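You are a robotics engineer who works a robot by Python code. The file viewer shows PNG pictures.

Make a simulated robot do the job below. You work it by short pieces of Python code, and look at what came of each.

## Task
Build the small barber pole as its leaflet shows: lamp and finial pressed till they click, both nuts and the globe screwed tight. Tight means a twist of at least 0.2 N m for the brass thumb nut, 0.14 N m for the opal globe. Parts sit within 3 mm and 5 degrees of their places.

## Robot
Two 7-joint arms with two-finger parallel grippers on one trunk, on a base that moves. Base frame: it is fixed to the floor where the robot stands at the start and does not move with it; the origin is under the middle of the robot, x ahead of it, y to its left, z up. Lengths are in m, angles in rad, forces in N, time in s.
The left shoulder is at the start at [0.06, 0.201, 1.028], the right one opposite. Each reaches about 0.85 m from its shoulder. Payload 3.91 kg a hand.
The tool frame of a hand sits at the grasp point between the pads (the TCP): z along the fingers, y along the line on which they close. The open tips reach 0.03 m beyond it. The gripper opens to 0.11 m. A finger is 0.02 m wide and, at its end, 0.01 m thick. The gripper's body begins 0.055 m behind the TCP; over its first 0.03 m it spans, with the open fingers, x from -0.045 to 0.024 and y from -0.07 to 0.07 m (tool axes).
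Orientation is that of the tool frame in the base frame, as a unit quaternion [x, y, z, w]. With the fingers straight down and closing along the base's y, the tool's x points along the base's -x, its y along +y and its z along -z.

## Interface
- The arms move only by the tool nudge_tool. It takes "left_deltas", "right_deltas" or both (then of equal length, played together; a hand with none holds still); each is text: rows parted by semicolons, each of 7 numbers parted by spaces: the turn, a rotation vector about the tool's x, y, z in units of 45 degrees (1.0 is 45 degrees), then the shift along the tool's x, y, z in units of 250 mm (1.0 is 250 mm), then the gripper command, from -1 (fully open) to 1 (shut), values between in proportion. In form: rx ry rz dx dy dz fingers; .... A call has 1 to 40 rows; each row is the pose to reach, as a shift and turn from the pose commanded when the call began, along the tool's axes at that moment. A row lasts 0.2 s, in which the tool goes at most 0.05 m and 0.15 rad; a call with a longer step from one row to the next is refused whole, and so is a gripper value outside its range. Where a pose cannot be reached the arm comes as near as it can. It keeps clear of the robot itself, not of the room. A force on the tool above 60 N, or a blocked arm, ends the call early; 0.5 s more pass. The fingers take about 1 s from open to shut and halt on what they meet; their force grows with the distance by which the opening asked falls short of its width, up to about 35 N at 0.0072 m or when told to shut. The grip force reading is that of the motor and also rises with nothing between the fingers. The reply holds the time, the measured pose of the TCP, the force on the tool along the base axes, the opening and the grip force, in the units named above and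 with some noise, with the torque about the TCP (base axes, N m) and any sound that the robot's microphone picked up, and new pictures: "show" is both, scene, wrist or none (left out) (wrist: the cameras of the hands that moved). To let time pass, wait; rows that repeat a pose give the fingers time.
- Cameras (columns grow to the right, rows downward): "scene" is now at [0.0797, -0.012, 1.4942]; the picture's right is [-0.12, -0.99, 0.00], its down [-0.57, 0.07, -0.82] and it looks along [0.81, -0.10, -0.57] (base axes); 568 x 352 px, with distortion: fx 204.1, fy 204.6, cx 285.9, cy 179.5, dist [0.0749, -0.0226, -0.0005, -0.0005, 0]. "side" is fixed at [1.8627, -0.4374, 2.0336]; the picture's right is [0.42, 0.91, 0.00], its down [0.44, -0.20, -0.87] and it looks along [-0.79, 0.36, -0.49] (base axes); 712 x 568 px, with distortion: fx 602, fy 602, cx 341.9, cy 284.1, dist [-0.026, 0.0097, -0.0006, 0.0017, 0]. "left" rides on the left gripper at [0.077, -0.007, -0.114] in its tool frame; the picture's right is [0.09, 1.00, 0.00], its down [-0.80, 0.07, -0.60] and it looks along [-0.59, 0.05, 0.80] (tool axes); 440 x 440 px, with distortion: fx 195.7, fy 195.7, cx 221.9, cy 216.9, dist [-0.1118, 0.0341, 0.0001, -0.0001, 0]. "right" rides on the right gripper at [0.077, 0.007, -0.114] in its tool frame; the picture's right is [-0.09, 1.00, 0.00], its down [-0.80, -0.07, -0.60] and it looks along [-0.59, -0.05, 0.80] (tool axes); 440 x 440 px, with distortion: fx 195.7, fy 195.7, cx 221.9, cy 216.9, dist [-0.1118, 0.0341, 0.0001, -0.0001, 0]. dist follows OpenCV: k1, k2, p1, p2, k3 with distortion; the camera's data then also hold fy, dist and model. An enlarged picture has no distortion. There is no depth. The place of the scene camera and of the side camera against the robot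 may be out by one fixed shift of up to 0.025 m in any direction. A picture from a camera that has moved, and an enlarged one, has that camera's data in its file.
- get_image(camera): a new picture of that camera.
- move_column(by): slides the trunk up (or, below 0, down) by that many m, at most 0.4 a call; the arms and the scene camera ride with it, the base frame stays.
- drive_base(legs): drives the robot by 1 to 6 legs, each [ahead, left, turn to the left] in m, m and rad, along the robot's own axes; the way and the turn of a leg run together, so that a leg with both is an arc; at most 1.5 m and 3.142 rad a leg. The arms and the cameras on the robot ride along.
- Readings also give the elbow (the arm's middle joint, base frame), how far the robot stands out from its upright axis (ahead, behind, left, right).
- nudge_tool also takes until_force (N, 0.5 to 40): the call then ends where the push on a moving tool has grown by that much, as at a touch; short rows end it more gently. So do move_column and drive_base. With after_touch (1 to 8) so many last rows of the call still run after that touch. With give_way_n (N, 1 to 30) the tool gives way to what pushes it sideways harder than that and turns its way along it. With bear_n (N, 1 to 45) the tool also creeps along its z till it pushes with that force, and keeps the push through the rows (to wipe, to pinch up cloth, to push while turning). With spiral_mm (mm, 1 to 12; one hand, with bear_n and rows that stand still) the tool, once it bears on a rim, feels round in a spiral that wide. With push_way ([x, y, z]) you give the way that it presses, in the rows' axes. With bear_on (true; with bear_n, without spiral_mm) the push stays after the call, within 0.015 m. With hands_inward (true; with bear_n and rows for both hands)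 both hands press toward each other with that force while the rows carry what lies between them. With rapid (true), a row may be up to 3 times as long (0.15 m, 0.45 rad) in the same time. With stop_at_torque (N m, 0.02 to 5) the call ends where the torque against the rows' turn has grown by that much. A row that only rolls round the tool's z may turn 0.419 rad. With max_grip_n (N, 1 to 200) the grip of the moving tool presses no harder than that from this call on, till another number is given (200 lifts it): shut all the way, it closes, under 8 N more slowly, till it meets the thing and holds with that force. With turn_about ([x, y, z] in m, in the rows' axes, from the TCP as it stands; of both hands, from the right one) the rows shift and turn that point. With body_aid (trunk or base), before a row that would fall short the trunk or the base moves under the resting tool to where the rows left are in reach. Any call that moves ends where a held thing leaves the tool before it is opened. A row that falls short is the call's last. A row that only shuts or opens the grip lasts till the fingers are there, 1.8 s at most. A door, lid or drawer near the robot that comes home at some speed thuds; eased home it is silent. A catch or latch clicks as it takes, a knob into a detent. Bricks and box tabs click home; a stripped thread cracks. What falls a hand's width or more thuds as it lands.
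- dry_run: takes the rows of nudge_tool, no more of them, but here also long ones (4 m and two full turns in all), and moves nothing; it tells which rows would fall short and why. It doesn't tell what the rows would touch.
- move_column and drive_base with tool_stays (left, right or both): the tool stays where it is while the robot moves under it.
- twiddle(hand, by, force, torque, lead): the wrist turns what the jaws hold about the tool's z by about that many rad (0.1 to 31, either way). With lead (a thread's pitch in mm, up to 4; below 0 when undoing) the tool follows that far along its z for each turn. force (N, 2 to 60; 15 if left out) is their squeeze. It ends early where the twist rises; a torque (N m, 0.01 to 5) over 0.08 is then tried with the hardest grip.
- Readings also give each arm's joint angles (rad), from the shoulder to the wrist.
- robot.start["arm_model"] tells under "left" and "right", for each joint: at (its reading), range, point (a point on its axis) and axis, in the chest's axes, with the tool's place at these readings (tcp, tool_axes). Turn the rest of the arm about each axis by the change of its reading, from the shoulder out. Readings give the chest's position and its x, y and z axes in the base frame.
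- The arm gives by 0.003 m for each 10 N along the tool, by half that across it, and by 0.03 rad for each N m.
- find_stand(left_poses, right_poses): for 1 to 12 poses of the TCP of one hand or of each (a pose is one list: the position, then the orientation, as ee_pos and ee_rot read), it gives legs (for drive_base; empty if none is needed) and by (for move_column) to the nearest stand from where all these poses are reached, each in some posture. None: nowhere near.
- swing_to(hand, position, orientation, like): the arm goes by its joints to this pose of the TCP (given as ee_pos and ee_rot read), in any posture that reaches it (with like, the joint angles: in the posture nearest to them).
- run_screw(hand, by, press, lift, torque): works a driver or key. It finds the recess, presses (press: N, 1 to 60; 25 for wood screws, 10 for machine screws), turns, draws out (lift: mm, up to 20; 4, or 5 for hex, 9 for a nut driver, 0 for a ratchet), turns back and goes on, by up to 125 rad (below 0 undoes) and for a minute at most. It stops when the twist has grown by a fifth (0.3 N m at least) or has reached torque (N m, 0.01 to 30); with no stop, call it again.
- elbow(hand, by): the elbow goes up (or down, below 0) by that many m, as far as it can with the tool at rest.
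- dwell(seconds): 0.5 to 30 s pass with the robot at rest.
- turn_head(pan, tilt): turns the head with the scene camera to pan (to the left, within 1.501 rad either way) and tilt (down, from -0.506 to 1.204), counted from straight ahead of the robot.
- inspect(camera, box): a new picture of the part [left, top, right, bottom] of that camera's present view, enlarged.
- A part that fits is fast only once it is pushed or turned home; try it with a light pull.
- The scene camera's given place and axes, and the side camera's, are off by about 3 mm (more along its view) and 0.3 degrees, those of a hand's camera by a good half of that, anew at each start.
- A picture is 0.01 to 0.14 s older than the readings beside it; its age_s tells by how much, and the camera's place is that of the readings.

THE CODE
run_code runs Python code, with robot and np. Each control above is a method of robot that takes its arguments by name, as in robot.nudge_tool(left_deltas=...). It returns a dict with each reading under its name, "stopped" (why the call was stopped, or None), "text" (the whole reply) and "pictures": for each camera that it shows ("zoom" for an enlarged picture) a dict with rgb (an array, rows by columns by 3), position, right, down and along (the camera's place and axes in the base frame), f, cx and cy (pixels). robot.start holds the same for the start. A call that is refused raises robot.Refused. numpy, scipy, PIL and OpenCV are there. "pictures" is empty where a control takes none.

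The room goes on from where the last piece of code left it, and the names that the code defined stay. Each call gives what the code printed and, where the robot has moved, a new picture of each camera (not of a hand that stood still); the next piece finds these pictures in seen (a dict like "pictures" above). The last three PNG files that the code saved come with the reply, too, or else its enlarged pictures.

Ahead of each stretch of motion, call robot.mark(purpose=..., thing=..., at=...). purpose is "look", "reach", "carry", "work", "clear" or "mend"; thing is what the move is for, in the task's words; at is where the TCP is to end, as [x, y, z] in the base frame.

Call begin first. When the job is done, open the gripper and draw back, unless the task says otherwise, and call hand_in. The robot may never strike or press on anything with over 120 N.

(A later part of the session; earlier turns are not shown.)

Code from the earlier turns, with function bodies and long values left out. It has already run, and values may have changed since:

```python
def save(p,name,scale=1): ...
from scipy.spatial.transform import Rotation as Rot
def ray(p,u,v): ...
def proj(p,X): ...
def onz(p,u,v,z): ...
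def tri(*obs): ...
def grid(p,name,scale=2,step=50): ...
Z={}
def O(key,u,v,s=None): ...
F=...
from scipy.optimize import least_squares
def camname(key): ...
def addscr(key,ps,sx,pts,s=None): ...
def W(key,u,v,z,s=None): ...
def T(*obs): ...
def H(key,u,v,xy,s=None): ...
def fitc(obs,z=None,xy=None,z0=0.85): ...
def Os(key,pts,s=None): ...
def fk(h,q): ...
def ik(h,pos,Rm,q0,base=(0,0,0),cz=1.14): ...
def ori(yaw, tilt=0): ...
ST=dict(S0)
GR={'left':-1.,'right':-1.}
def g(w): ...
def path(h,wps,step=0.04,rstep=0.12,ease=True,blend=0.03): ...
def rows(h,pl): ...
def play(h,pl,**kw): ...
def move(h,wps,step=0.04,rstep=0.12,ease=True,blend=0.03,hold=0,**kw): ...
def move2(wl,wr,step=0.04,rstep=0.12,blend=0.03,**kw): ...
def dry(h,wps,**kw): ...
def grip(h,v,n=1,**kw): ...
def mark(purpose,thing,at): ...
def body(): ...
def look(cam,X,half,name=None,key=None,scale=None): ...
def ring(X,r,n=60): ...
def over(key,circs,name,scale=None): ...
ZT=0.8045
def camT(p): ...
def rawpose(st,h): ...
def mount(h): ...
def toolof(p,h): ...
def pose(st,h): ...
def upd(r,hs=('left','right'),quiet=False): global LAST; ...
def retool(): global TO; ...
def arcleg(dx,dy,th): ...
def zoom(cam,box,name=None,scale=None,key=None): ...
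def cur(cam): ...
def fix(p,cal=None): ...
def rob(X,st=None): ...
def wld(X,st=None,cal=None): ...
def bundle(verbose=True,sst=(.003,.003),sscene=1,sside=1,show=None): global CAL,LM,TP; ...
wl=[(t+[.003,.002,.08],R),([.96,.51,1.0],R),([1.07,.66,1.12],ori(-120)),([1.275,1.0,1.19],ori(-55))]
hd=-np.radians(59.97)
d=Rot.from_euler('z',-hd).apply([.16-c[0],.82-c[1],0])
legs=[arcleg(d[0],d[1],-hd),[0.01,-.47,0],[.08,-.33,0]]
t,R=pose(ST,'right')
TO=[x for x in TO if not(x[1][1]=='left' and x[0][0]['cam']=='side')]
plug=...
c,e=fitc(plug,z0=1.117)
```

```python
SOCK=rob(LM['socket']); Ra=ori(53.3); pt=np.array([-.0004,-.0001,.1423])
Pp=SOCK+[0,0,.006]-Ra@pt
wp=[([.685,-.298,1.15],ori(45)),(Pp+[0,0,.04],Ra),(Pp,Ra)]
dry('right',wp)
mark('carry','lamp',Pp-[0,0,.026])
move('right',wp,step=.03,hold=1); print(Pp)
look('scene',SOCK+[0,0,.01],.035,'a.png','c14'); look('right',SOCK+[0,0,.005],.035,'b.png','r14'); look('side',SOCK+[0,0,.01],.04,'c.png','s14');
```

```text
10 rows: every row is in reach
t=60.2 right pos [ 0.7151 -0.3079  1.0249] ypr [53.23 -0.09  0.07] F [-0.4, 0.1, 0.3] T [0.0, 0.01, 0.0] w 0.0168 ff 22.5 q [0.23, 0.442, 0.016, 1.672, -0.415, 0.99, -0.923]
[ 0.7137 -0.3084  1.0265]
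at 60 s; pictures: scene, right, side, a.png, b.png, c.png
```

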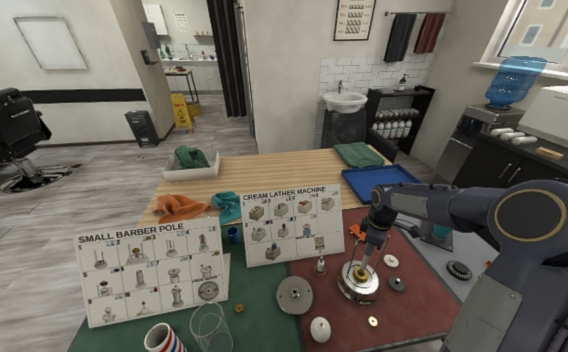

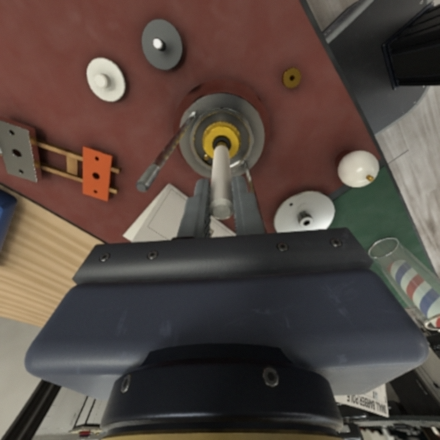

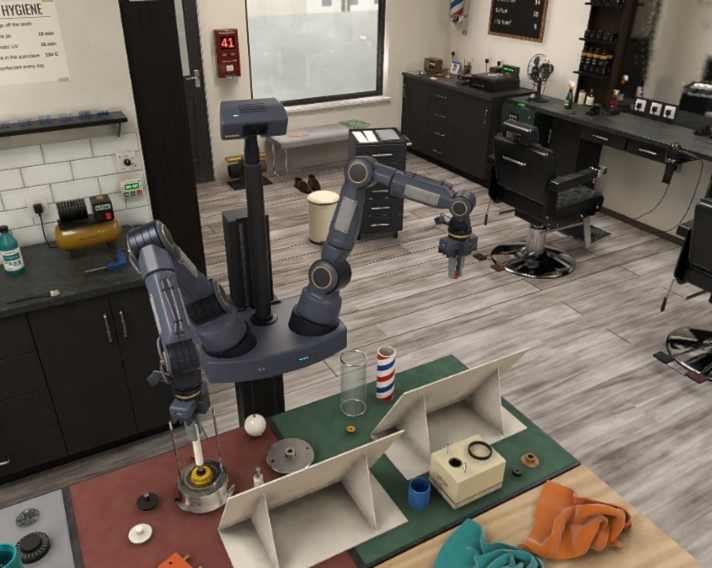

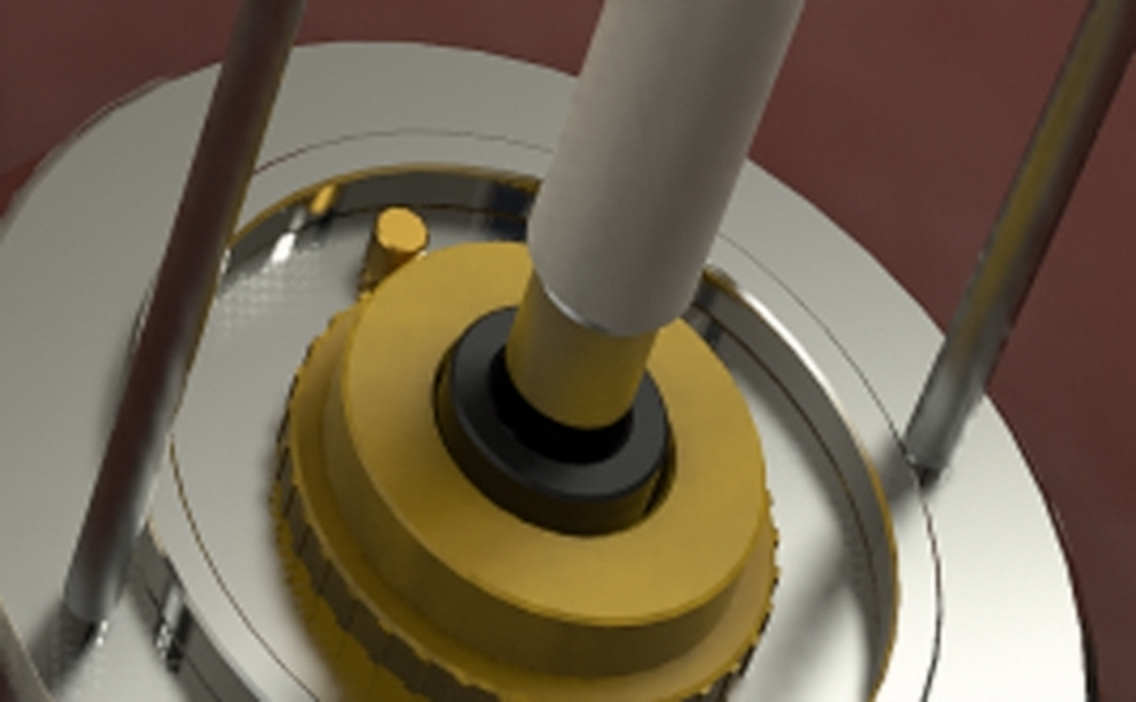

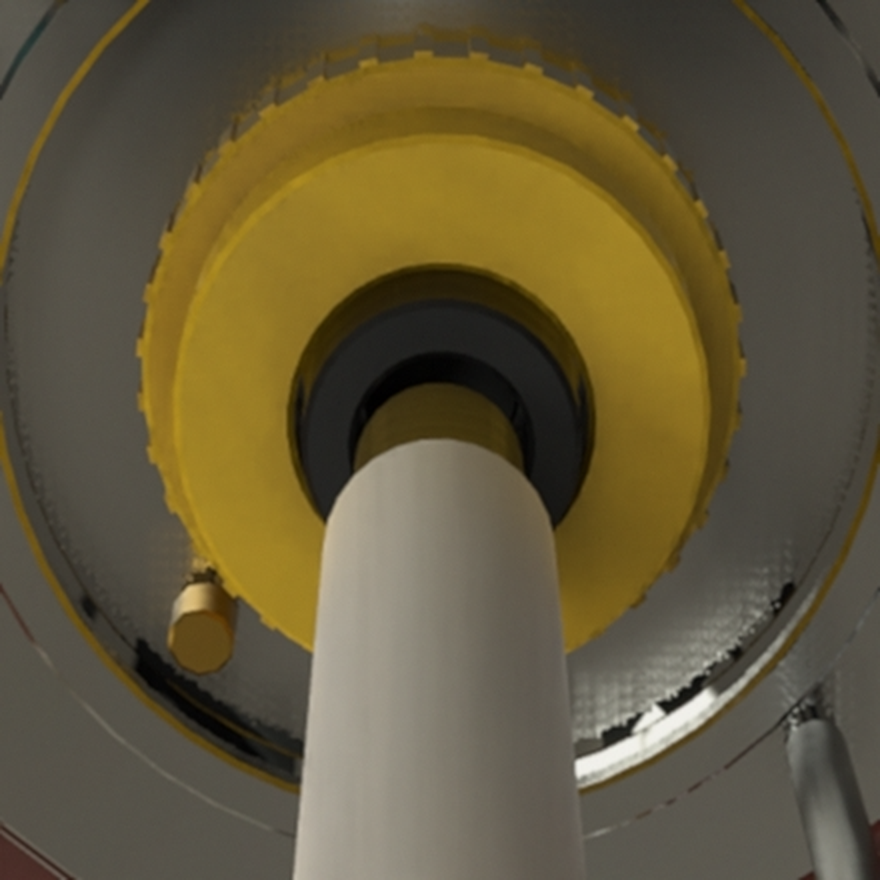

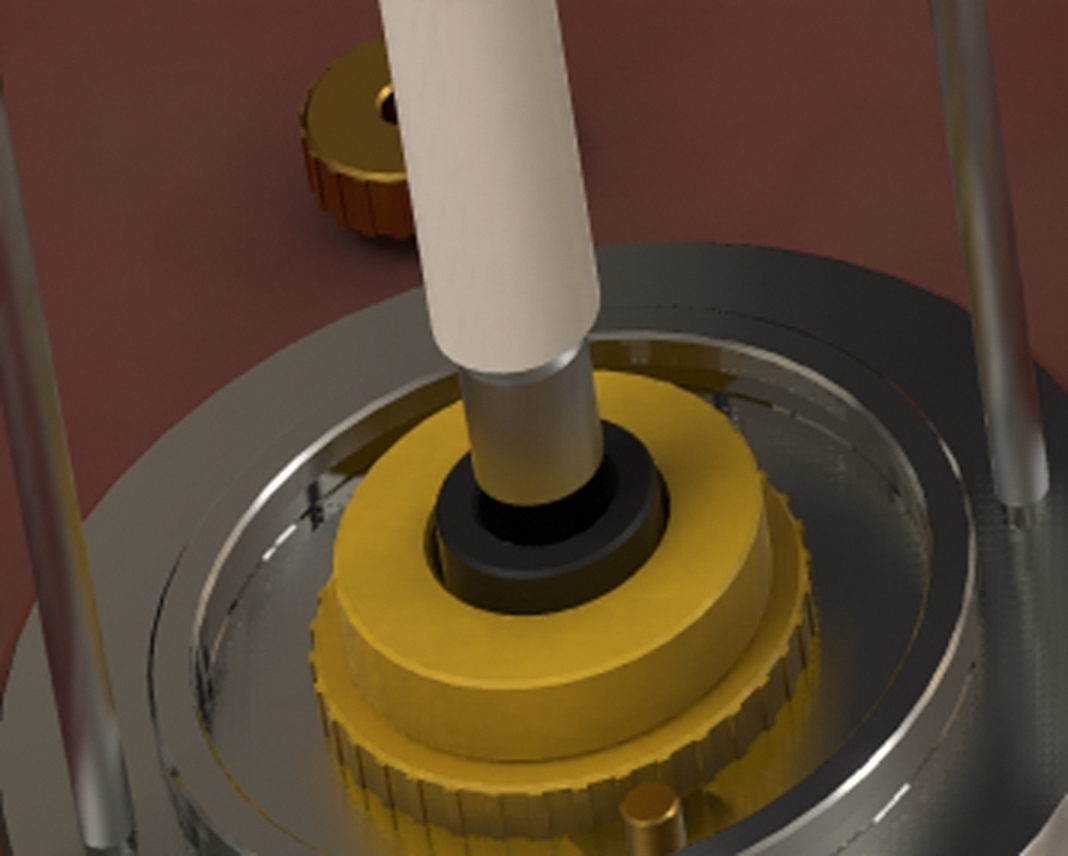

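```python
def cfit(key,pts,z,r=None):
    P=np.array([W(key,u,v,z) for u,v in pts])[:,:2]
    if len(P)==1: return np.r_[P[0],z]
    A=np.c_[2*P,np.ones(len(P))]; s=np.linalg.lstsq(A,(P**2).sum(1),rcond=None)[0]; c=s[:2]
    if r: c=least_squares(lambda c:np.linalg.norm(P-c,axis=1)-r,c,x_scale=.001).x
    return np.r_[c,z]
def rel(views,zA,zB,rA=None,rB=None,sz=.002):
    """views: key->(points on A, points on B). Gives A minus B."""
    M=[];y=[]
    for k,(pa,pb) in views.items():
        a=cfit(k,pa,zA,rA); b=cfit(k,pb,zB,rB); o=fix(Z[k])['position']; s=(a-o)[:2]/(a-o)[2]
        print(' ',k,'A',a,'B',b,'d mm',((a-b)[:2]*1000).round(2))
        M+=[[1,0,-s[0]],[0,1,-s[1]]]; y+=list((a-b)[:2])
    M.append([0,0,.0002/sz]); y.append(0)
    x=np.linalg.lstsq(np.array(M),np.array(y),rcond=None)[0]
    print('  res mm',((np.array(M)@x-y)*1000).round(2)); x[2]+=zA-zB
    return x
d=rel({'c14':([(507,365),(520,395),(550,420),(590,429),(620,421),(636,400)],[(489,375),(500,415),(530,448),(575,463),(612,454),(630,425)]),
'r14':([(360,440),(380,406),(410,387),(440,382),(475,390),(502,410),(520,440)],[(349,435),(365,390),(400,360),(440,351),(485,362),(520,392),(535,435)]),
's14':([(474,478),(490,497),(525,506),(565,498),(592,480),(603,458)],[(477,510),(490,535),(530,545),(575,534),(605,510),(615,482)])},.8826,.8782,.007,.0075)
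print(d)
```

```text
c14 A [ 0.7151 -0.3088  0.8826] B [ 0.7143 -0.3081  0.8782] d mm [ 0.75 -0.7 ]
  r14 A [ 0.7154 -0.3069  0.8826] B [ 0.7147 -0.3075  0.8782] d mm [0.74 0.54]
  s14 A [ 0.713  -0.3079  0.8826] B [ 0.7139 -0.3079  0.8782] d mm [-0.91  0.08]
  res mm [ 0.22  0.16 -0.2  -0.24 -0.02  0.09  0.12]
[0.0003 0.     0.0056]
at 60 s; pictures: none, as the robot has not moved
```

```python
t,R=pose(ST,'right'); z_entry=t[2]-.0056
mark('work','lamp',t+[-.0003,0,-.026])
move('right',[(t+[-.0003,0,-.003],R),(t+[-.0003,0,-.028],R)],step=.003,ease=False,blend=0,until_force=5)
print('depth',z_entry-pose(ST,'right')[0][2])
look('side',SOCK+[0,0,.01],.04,'c.png','s15');
```

```text
t=62.8 right pos [ 0.7134 -0.3085  1.0039] ypr [53.26 -0.15  0.06] F [-0.1, 1.1, -1.1] T [0.18, -0.1, 0.02] w 0.0168 ff 22.8 q [0.243, 0.48, 0.005, 1.695, -0.428, 0.927, -0.916]
  stopped: stopped in row 10 (right hand): the force on the tool changed by as much as was asked; the commanded pose now lies on the row's line, as far along as the tool got {'heard': 'snap', 'stopped in row 10 (right hand)': "the force on the tool changed by as much as was asked; the commanded pose now lies on the row's line, as far along as the tool got"}
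depth 0.015389600389899227
at 63 s; pictures: scene, right, side, c.png
```

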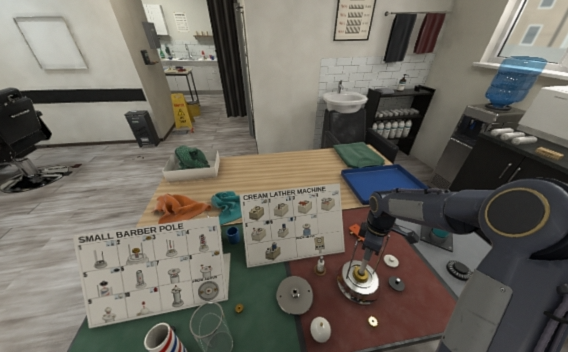

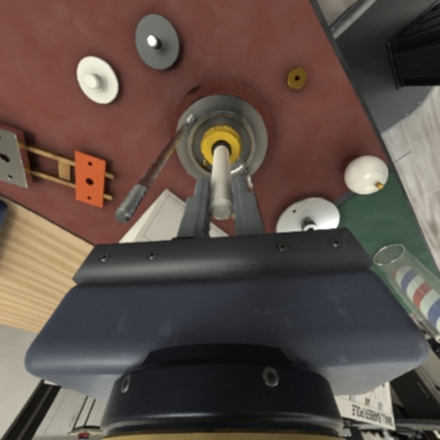

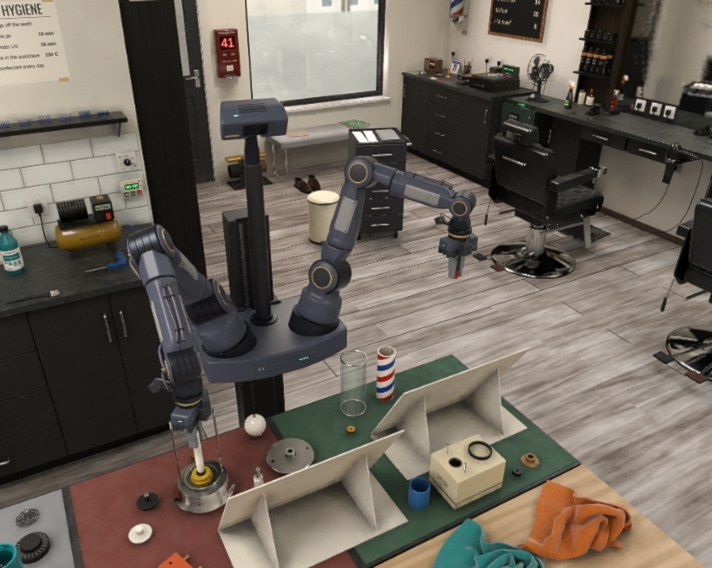

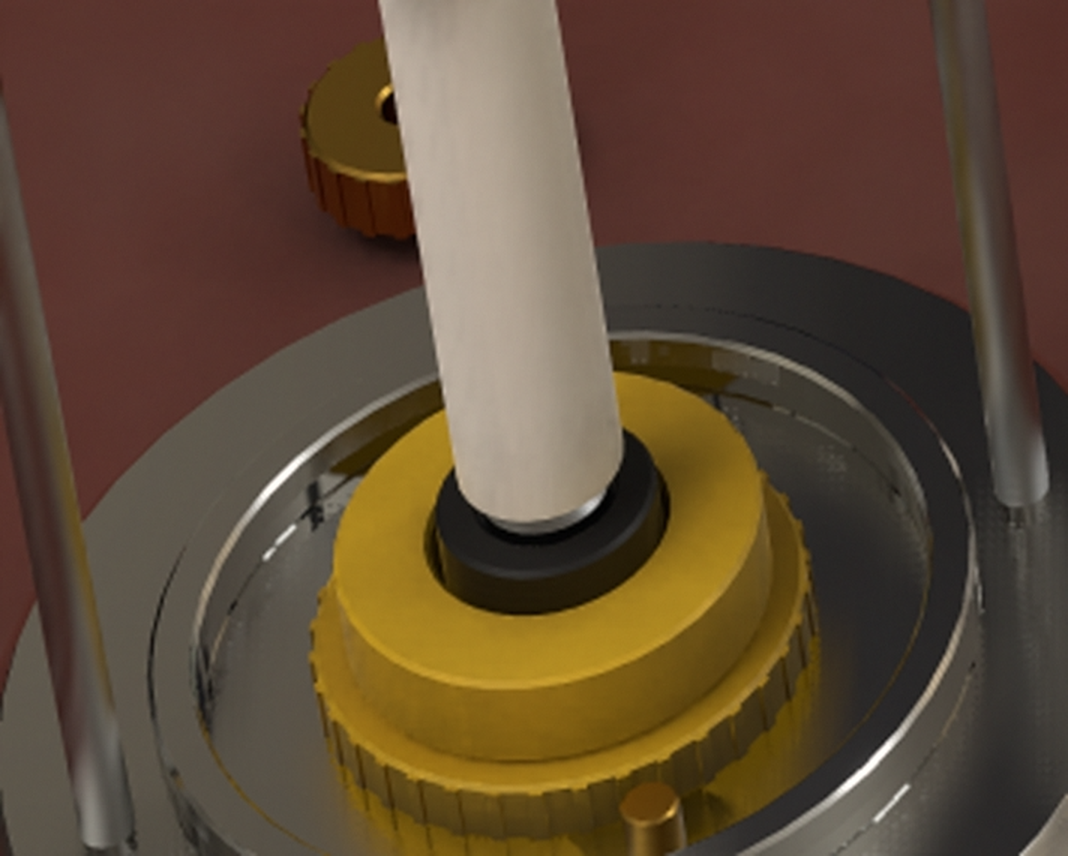

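```python
def dz(h,ds,gv=None,**kw):
    gv=GR[h] if gv is None else gv
    r=robot.nudge_tool(**{h+'_deltas':'; '.join(f'0 0 0 0 0 {d/.25:.5f} {gv:.4f}' for d in ds)},**kw); GR[h]=gv; return upd(r,[h])
mark('work','lamp',pose(ST,'right')[0])
dz('right',[.0015,.003,.004,.004,.004],until_force=14)
print('depth',z_entry-pose(ST,'right')[0][2])
look('side',SOCK+[0,0,.01],.04,'b.png','s16');
```

```text
t=64.0 right pos [ 0.7135 -0.3085  1.0037] ypr [53.25 -0.11  0.06] F [-1.3, 0.8, 8.3] T [0.16, 0.03, -0.02] w 0.0168 ff 23.1 q [0.243, 0.482, 0.005, 1.691, -0.428, 0.929, -0.916]
  stopped: None {'left_mean force': [0.16, 0.01, -0.33], 'right_mean force': [-1.34, 1.06, 8.68]}
depth 0.015502126039564468
at 64 s; pictures: scene, side, b.png
```

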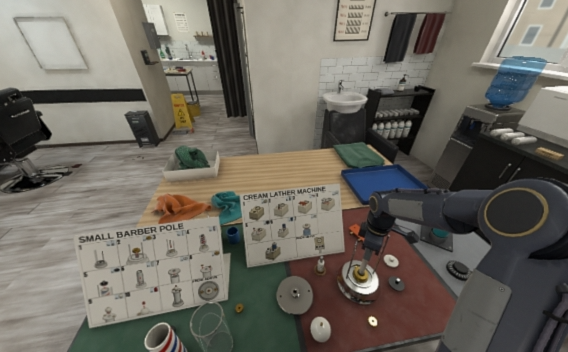

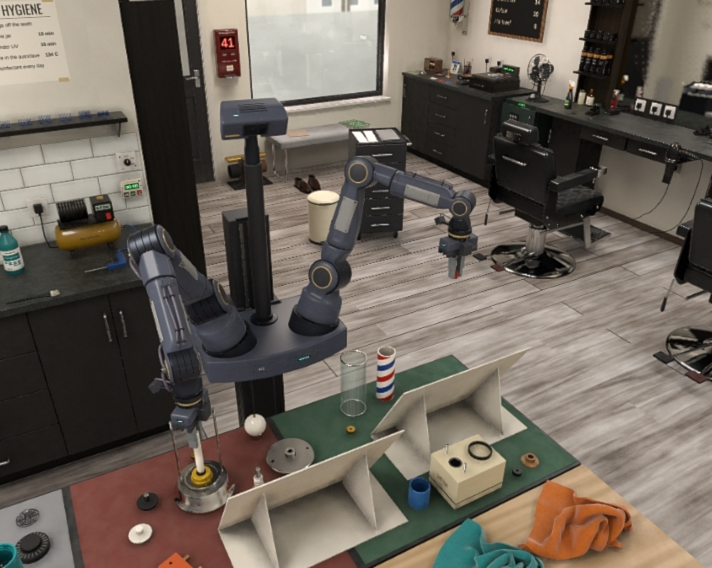

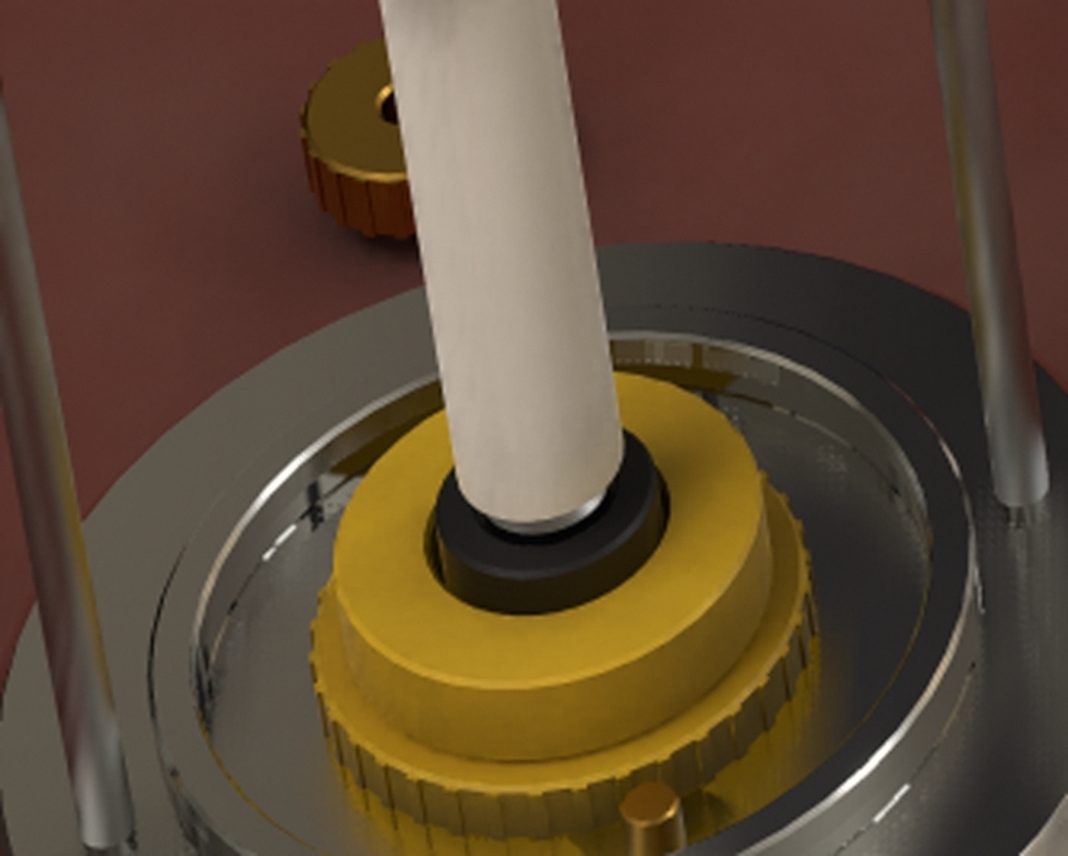

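```python
dz('right',[-.002,-.004,-.005,-.005,-.005,-.005])
print('depth',z_entry-pose(ST,'right')[0][2])
```

```text
t=65.3 right pos [ 0.7135 -0.3086  1.0037] ypr [53.17 -0.18  0.09] F [-0.3, 2.1, -4.8] T [0.21, -0.08, -0.03] w 0.0168 ff 22.4 q [0.243, 0.478, 0.005, 1.695, -0.428, 0.927, -0.916]
  stopped: None {'left_mean force': [-0.09, -0.07, -0.37], 'right_mean force': [0.03, 1.78, -4.15]}
depth 0.015569819121684647
at 65 s; pictures: scene, side
```

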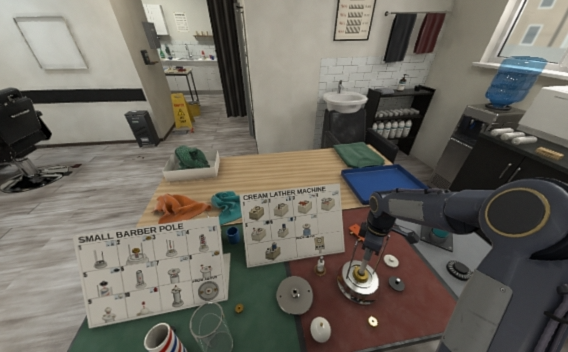

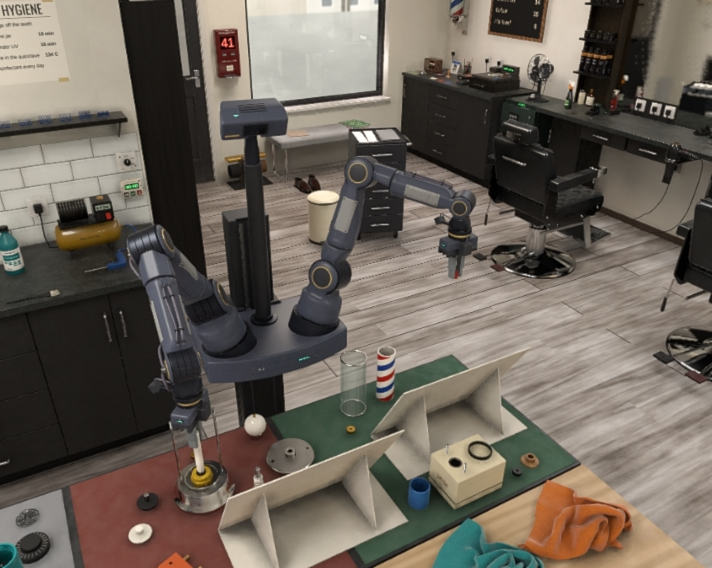

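```python
t,R=pose(ST,'right')
D=rob(LM['drum_top']); Rd=ori(62)
wp=[(t+[0,0,.115],R,g(.045)),([.64,-.05,1.13],ori(58),g(.08)),(D+[0,-.01,.14],Rd),(D+[0,0,.05],Rd)]
dry('right',wp+[(D-[0,0,.008],Rd),(D+[0,0,.1],Rd),(D+[0,-.05,.21],Rd)])
mark('clear','lamp',t+[0,0,.115])
grip('right',g(.034))
mark('reach','striped drum',D-[0,0,.008])
move('right',wp,hold=1); print(D+[0,0,.05])
look('right',D-[0,0,.01],.06,'a.png','r17'); look('side',SOCK+[0,0,.07],.1,'b.png','s17');
```

```text
29 rows: every row is in reach
t=67.0 right pos [ 0.7136 -0.3086  1.0037] ypr [53.17 -0.11  0.11] F [-0.7, -0.4, 0.3] T [0.0, 0.0, 0.01] w 0.0338 ff 0.1 q [0.243, 0.48, 0.005, 1.693, -0.428, 0.929, -0.915]
  stopped: None {'left_mean force': [0.01, 0.0, -0.12], 'right_mean force': [-0.18, -0.24, -0.47]}
t=71.9 right pos [0.5679 0.2988 1.0192] ypr [62.    0.06 -0.17] F [-0.2, -0.3, -0.5] T [-0.02, 0.02, -0.01] w 0.079 ff 0.0 q [-0.932, 1.164, 0.29, 1.157, -0.461, 1.204, 0.255]
[0.5678 0.2985 1.0218]
at 72 s; pictures: scene, right, side, a.png, b.png
```

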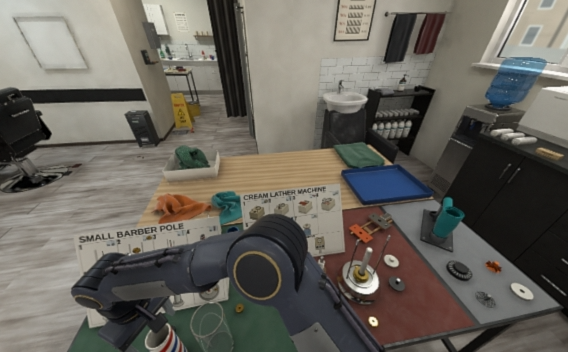

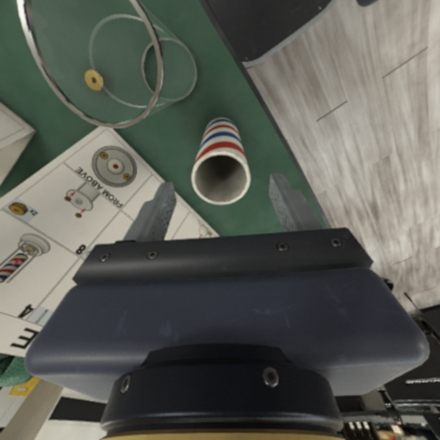

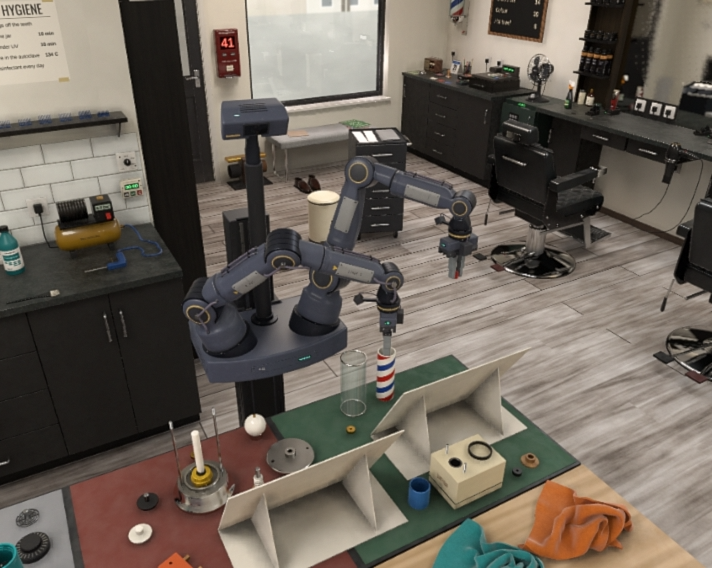

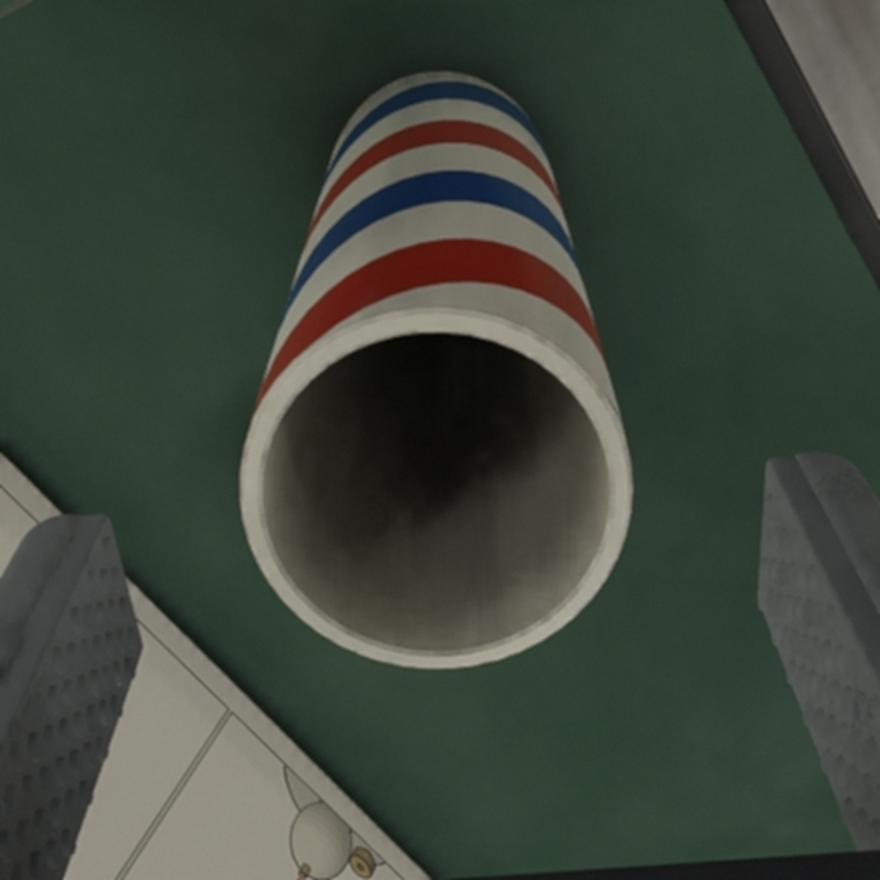

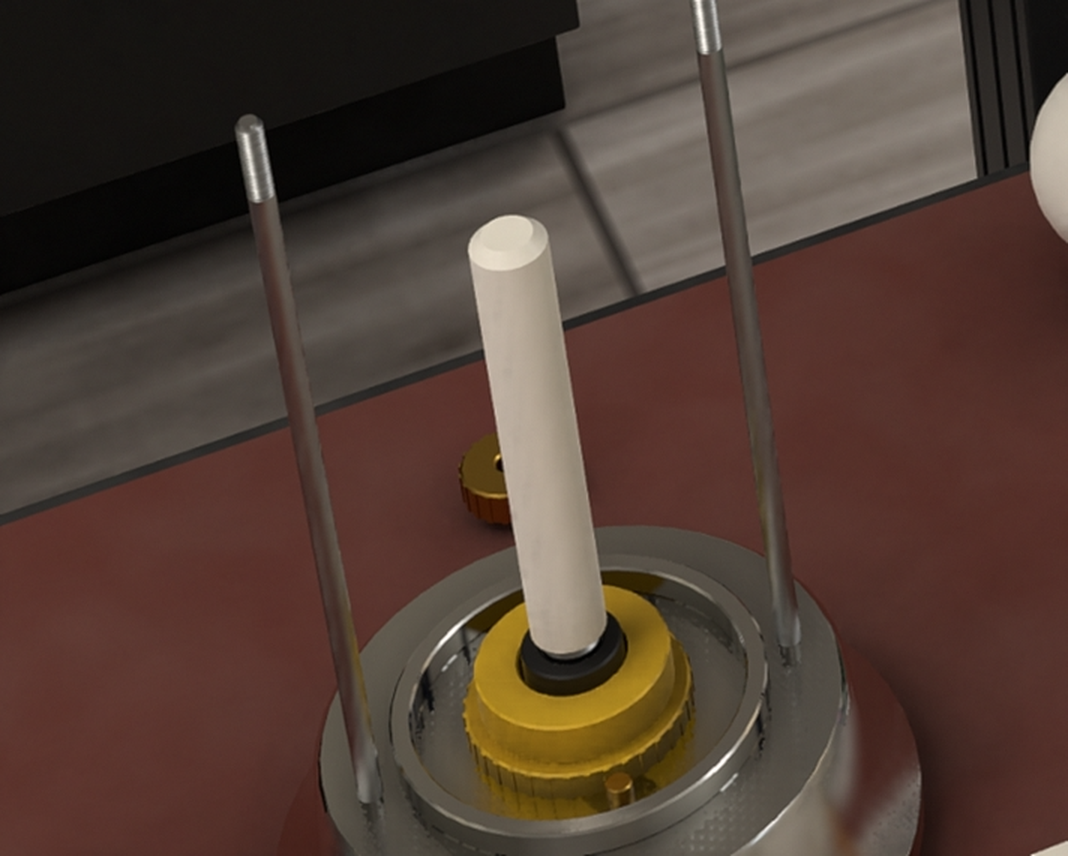

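```python
c,e=fitc(Os('r17',[(239,490),(270,385),(340,325),(435,307),(540,335),(610,405),(634,490),(605,580),(530,647),(440,669),(340,647),(265,578)]),z=D[2]); print(c,e)
cb,e=fitc(Os('r17',[(350,113),(385,84),(435,70),(490,84),(525,112)]),z=ZT); print(cb,e)
D=rob(c)
mark('reach','striped drum',D-[0,0,.008])
move('right',[(D+[0,0,.03],Rd),(D-[0,0,.008],Rd,g(.07))],step=.018,blend=.004,hold=1)
t,R=pose(ST,'right'); e=R.T@(D-t); print('drum top in tool',e)
if abs(e[0])<.003 and abs(e[1])<.002:
    grip('right',1,max_grip_n=15)
    t,R=pose(ST,'right'); DG=(t,R); print(R.T@(D-t))
look('right',D-[0,0,.02],.06,'a.png','r18');
```

```text
[0.5698 0.3004 0.9718 0.027 ] 0.14
[0.5706 0.3007 0.8045 0.0279] 0.05
t=73.8 right pos [0.5687 0.2984 0.9667] ypr [62.1   0.07 -0.09] F [0.4, 0.7, -0.6] T [-0.02, 0.0, 0.0] w 0.0709 ff 0.2 q [-0.908, 1.248, 0.286, 1.19, -0.506, 1.096, 0.279]
drum top in tool [-0.0018 -0.0001 -0.0051]
t=75.4 right pos [0.5686 0.2977 0.9653] ypr [62.    0.14  0.17] F [0.6, -0.2, -0.2] T [0.01, -0.02, -0.01] w 0.0532 ff 14.4 q [-0.904, 1.248, 0.288, 1.192, -0.504, 1.096, 0.278]
  stopped: None {'left_mean force': [-0.24, -0.19, -0.05], 'right_mean force': [-0.28, -0.24, -0.16]}
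[-0.0023  0.0001 -0.0064]
at 75 s; pictures: scene, right, side, a.png
```

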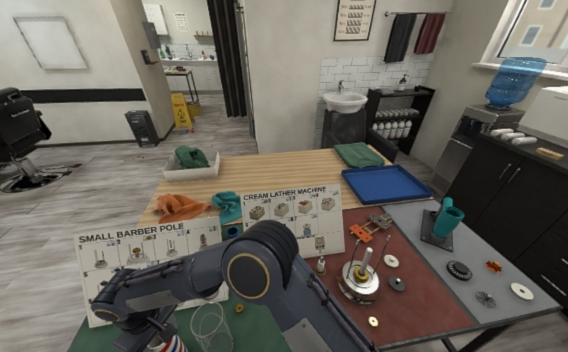

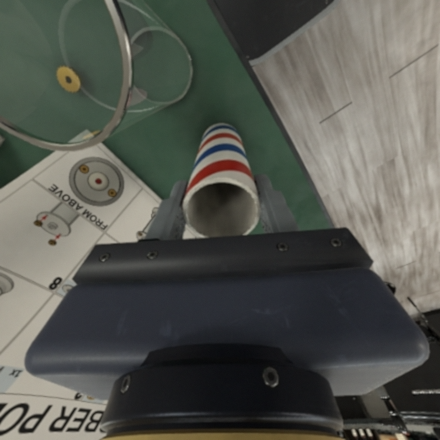

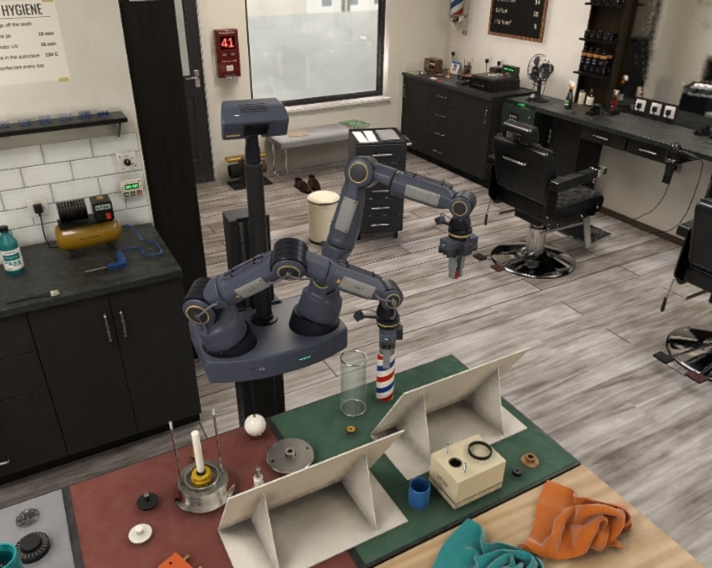

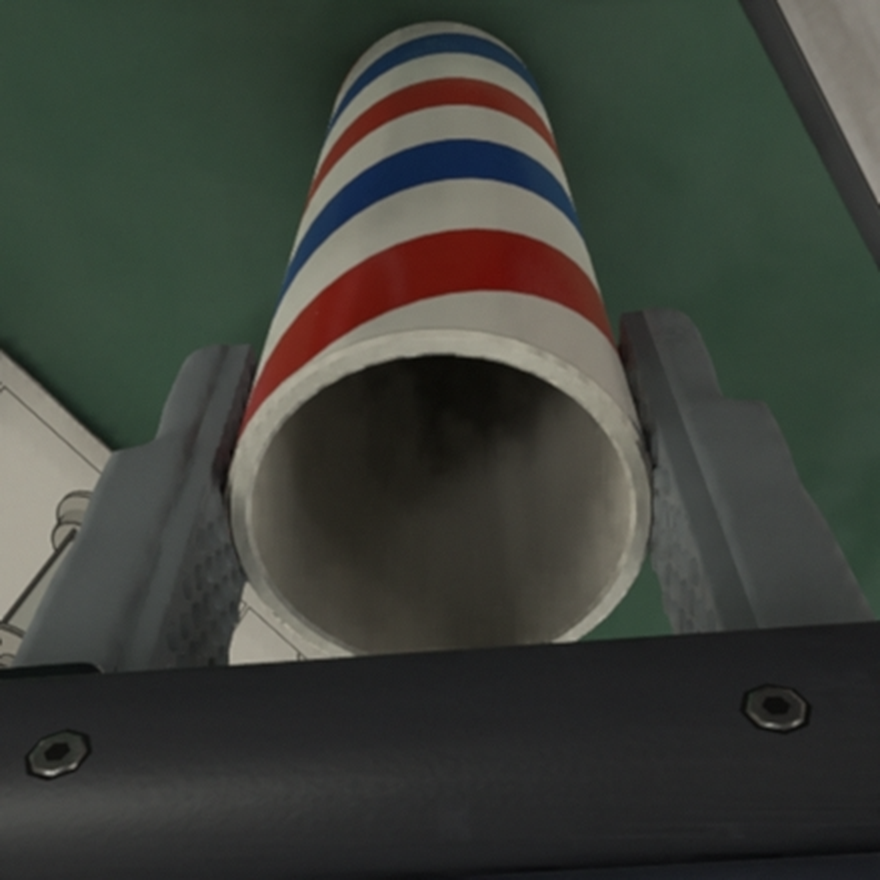

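```python
t,R=pose(ST,'right')
db=R.T@(np.r_[D[:2],ZT]-t); db[1]=0; print(db)
Rp=Rot.from_euler('z',55-62,degrees=True).as_matrix()@R
Pp=np.r_[SOCK[:2],.881]-Rp@db
wp=[(t+[0,0,.245],R),([.64,0,1.255],R),(np.r_[Pp[:2],1.26],Rp),(Pp,Rp)]
dry('right',wp,step=.035)
mark('carry','striped drum',Pp-[0,0,.02])
move('right',wp,step=.035,hold=1); print(Pp); body()
look('scene',SOCK+[0,0,.0],.045,'a.png','c19'); look('right',SOCK+[0,0,.0],.05,'b.png','r19'); look('side',SOCK+[0,0,.0],.045,'c.png','s19');
```

```text
[-0.0028  0.      0.1608]
33 rows: every row is in reach
t=83.2 right pos [ 0.7141 -0.3093  1.0425] ypr [55.12 -0.19  0.08] F [-0.5, 0.8, -0.9] T [-0.04, 0.01, 0.01] w 0.0532 ff 14.5 q [0.211, 0.415, 0.002, 1.655, -0.4, 1.031, -0.972]
[ 0.7131 -0.3103  1.0418]
base [0.2551, 0.0254, 0.0] chest [0.2521, 0.0279, 1.1267] [[1.0, -0.0007, -0.0014], [0.0007, 1.0, -0.0002], [0.0014, 0.0002, 1.0]] [-0.571, 0.019]
at 83 s; pictures: scene, right, side, a.png, b.png, c.png
```

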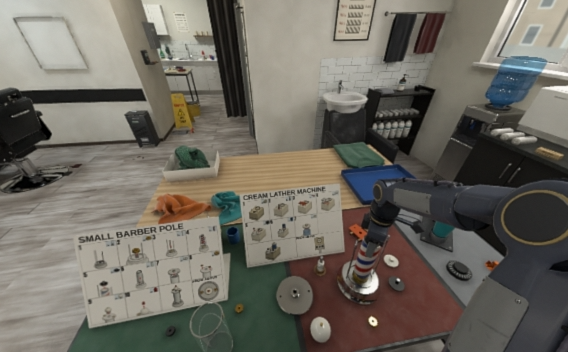

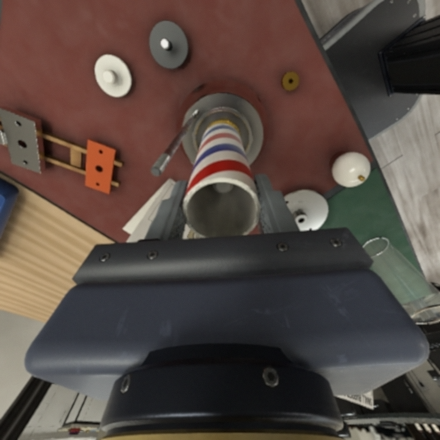

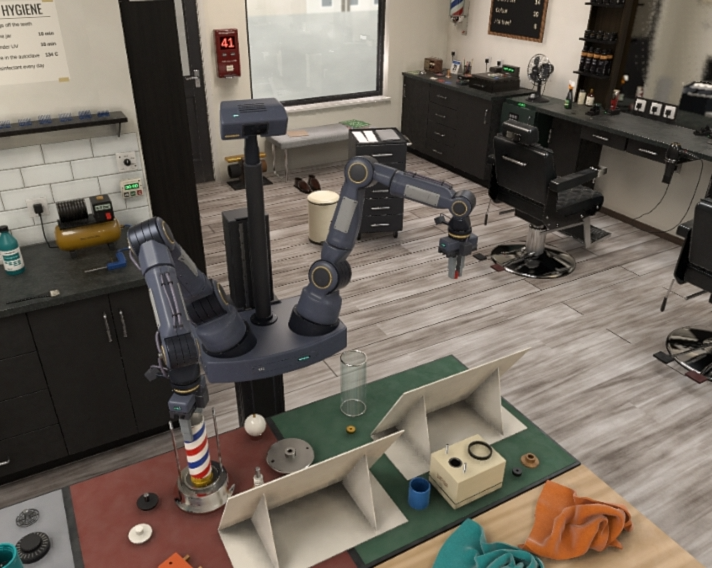

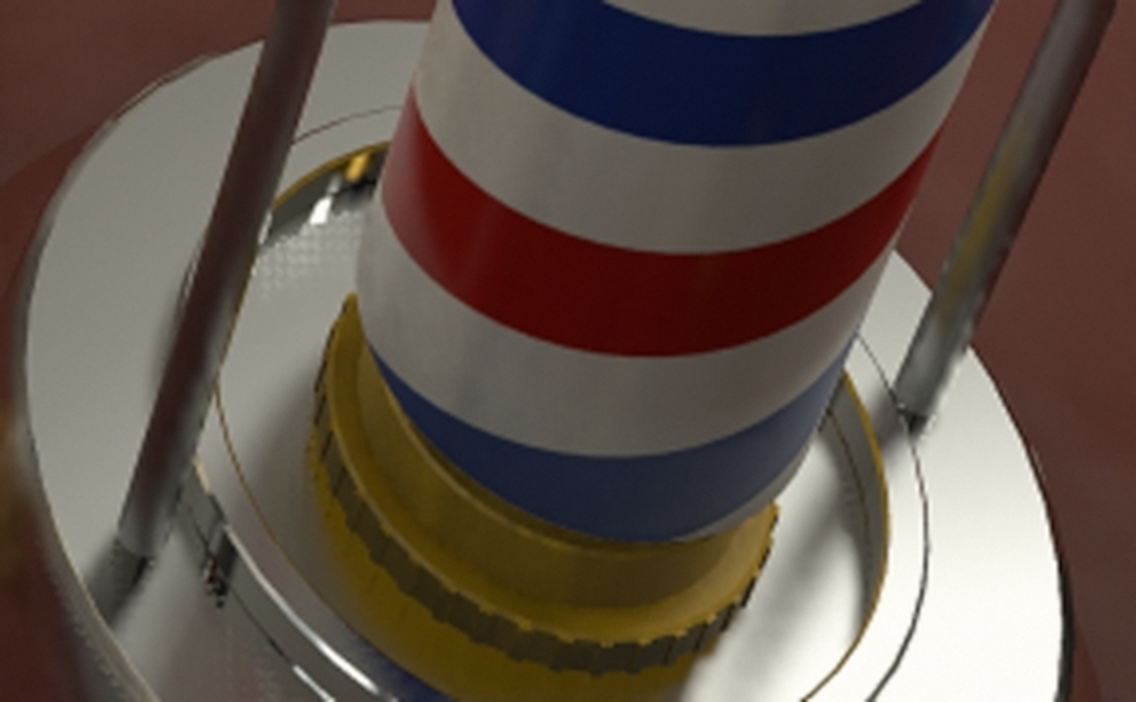

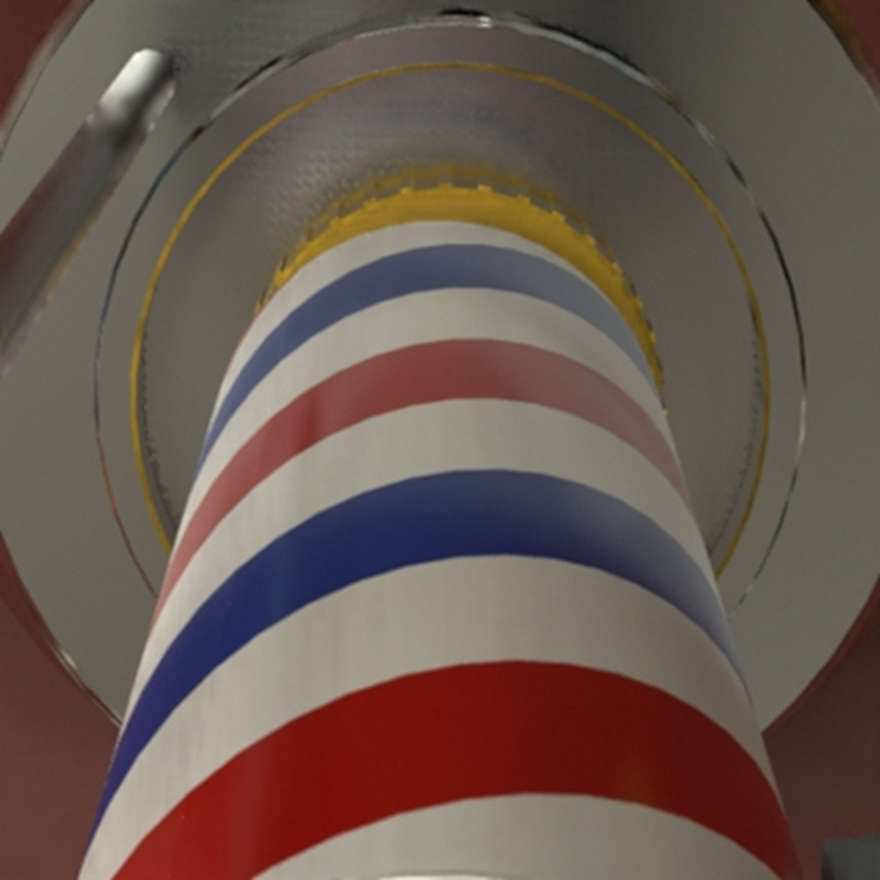

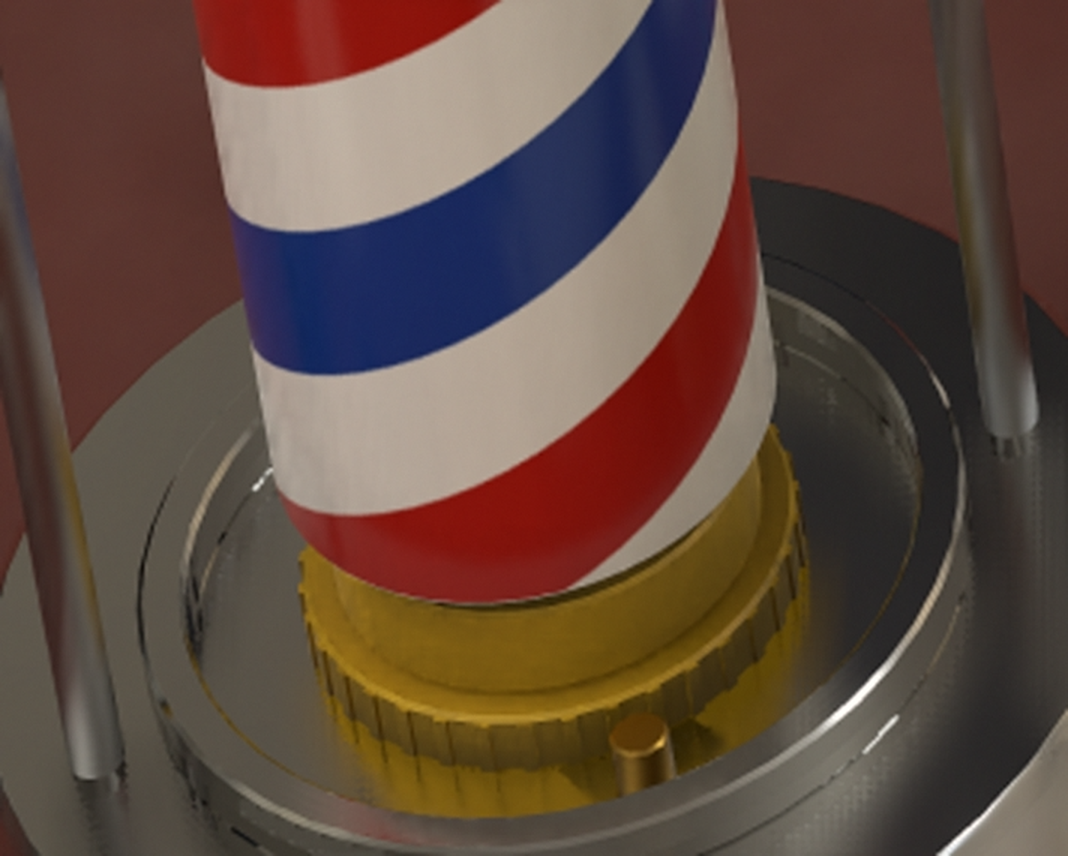

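```python
d=rel({'c19':([(358,305),(375,360),(410,420),(470,480),(550,525),(640,544),(720,533),(780,497),(815,440)],[(328,420),(350,490),(400,555),(470,607),(550,636),(630,645),(700,622),(750,580)]),
'r19':([(265,310),(310,263),(370,232),(440,220),(520,236),(580,272),(625,325)],[(280,275),(320,232),(380,200),(450,188),(520,198),(580,233),(630,287),(660,355)]),
's19':([(282,505),(305,545),(360,583),(440,602),(520,601),(620,574),(700,527),(755,463),(775,410)],[(305,600),(335,660),(390,701),(470,723),(560,720),(660,690),(740,635),(790,565),(797,500)])},.8817,.8617,.027,.027)
print(d)
```

```text
c19 A [ 0.7147 -0.3088  0.8817] B [ 0.7136 -0.3074  0.8617] d mm [ 1.08 -1.35]
  r19 A [ 0.7146 -0.3078  0.8817] B [ 0.7135 -0.3069  0.8617] d mm [ 1.12 -0.91]
  s19 A [ 0.716  -0.3089  0.8817] B [ 0.7147 -0.3078  0.8617] d mm [ 1.28 -1.05]
  res mm [ 0.07  0.25  0.04 -0.2  -0.12 -0.05 -0.  ]
[ 0.0012 -0.0011  0.02  ]
at 83 s; pictures: none, as the robot has not moved
```

```python
t,R=pose(ST,'right'); z0=t[2]
move('right',[(t+[-.0011,.0011,-.003],R),(t+[-.0011,.0011,-.0215],R)],step=.003,ease=False,blend=0,until_force=4)
print('down',z0-pose(ST,'right')[0][2])
look('scene',SOCK+[0,0,.0],.045,'a.png','c20'); look('side',SOCK+[0,0,.0],.045,'c.png','s20');
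```

```text
t=85.5 right pos [ 0.7133 -0.3067  1.024 ] ypr [55.14 -0.16 -0.01] F [0.3, -0.2, -1.2] T [-0.02, -0.03, 0.01] w 0.0532 ff 14.9 q [0.216, 0.442, -0.005, 1.682, -0.408, 0.977, -0.96]
  stopped: stopped in row 8 (right hand): the force on the tool changed by as much as was asked; the commanded pose now lies on the row's line, as far along as the tool got {'stopped in row 8 (right hand)': "the force on the tool changed by as much as was asked; the commanded pose now lies on the row's line, as far along as the tool got"}
down 0.018531327592914204
at 85 s; pictures: scene, right, side, a.png, c.png
```

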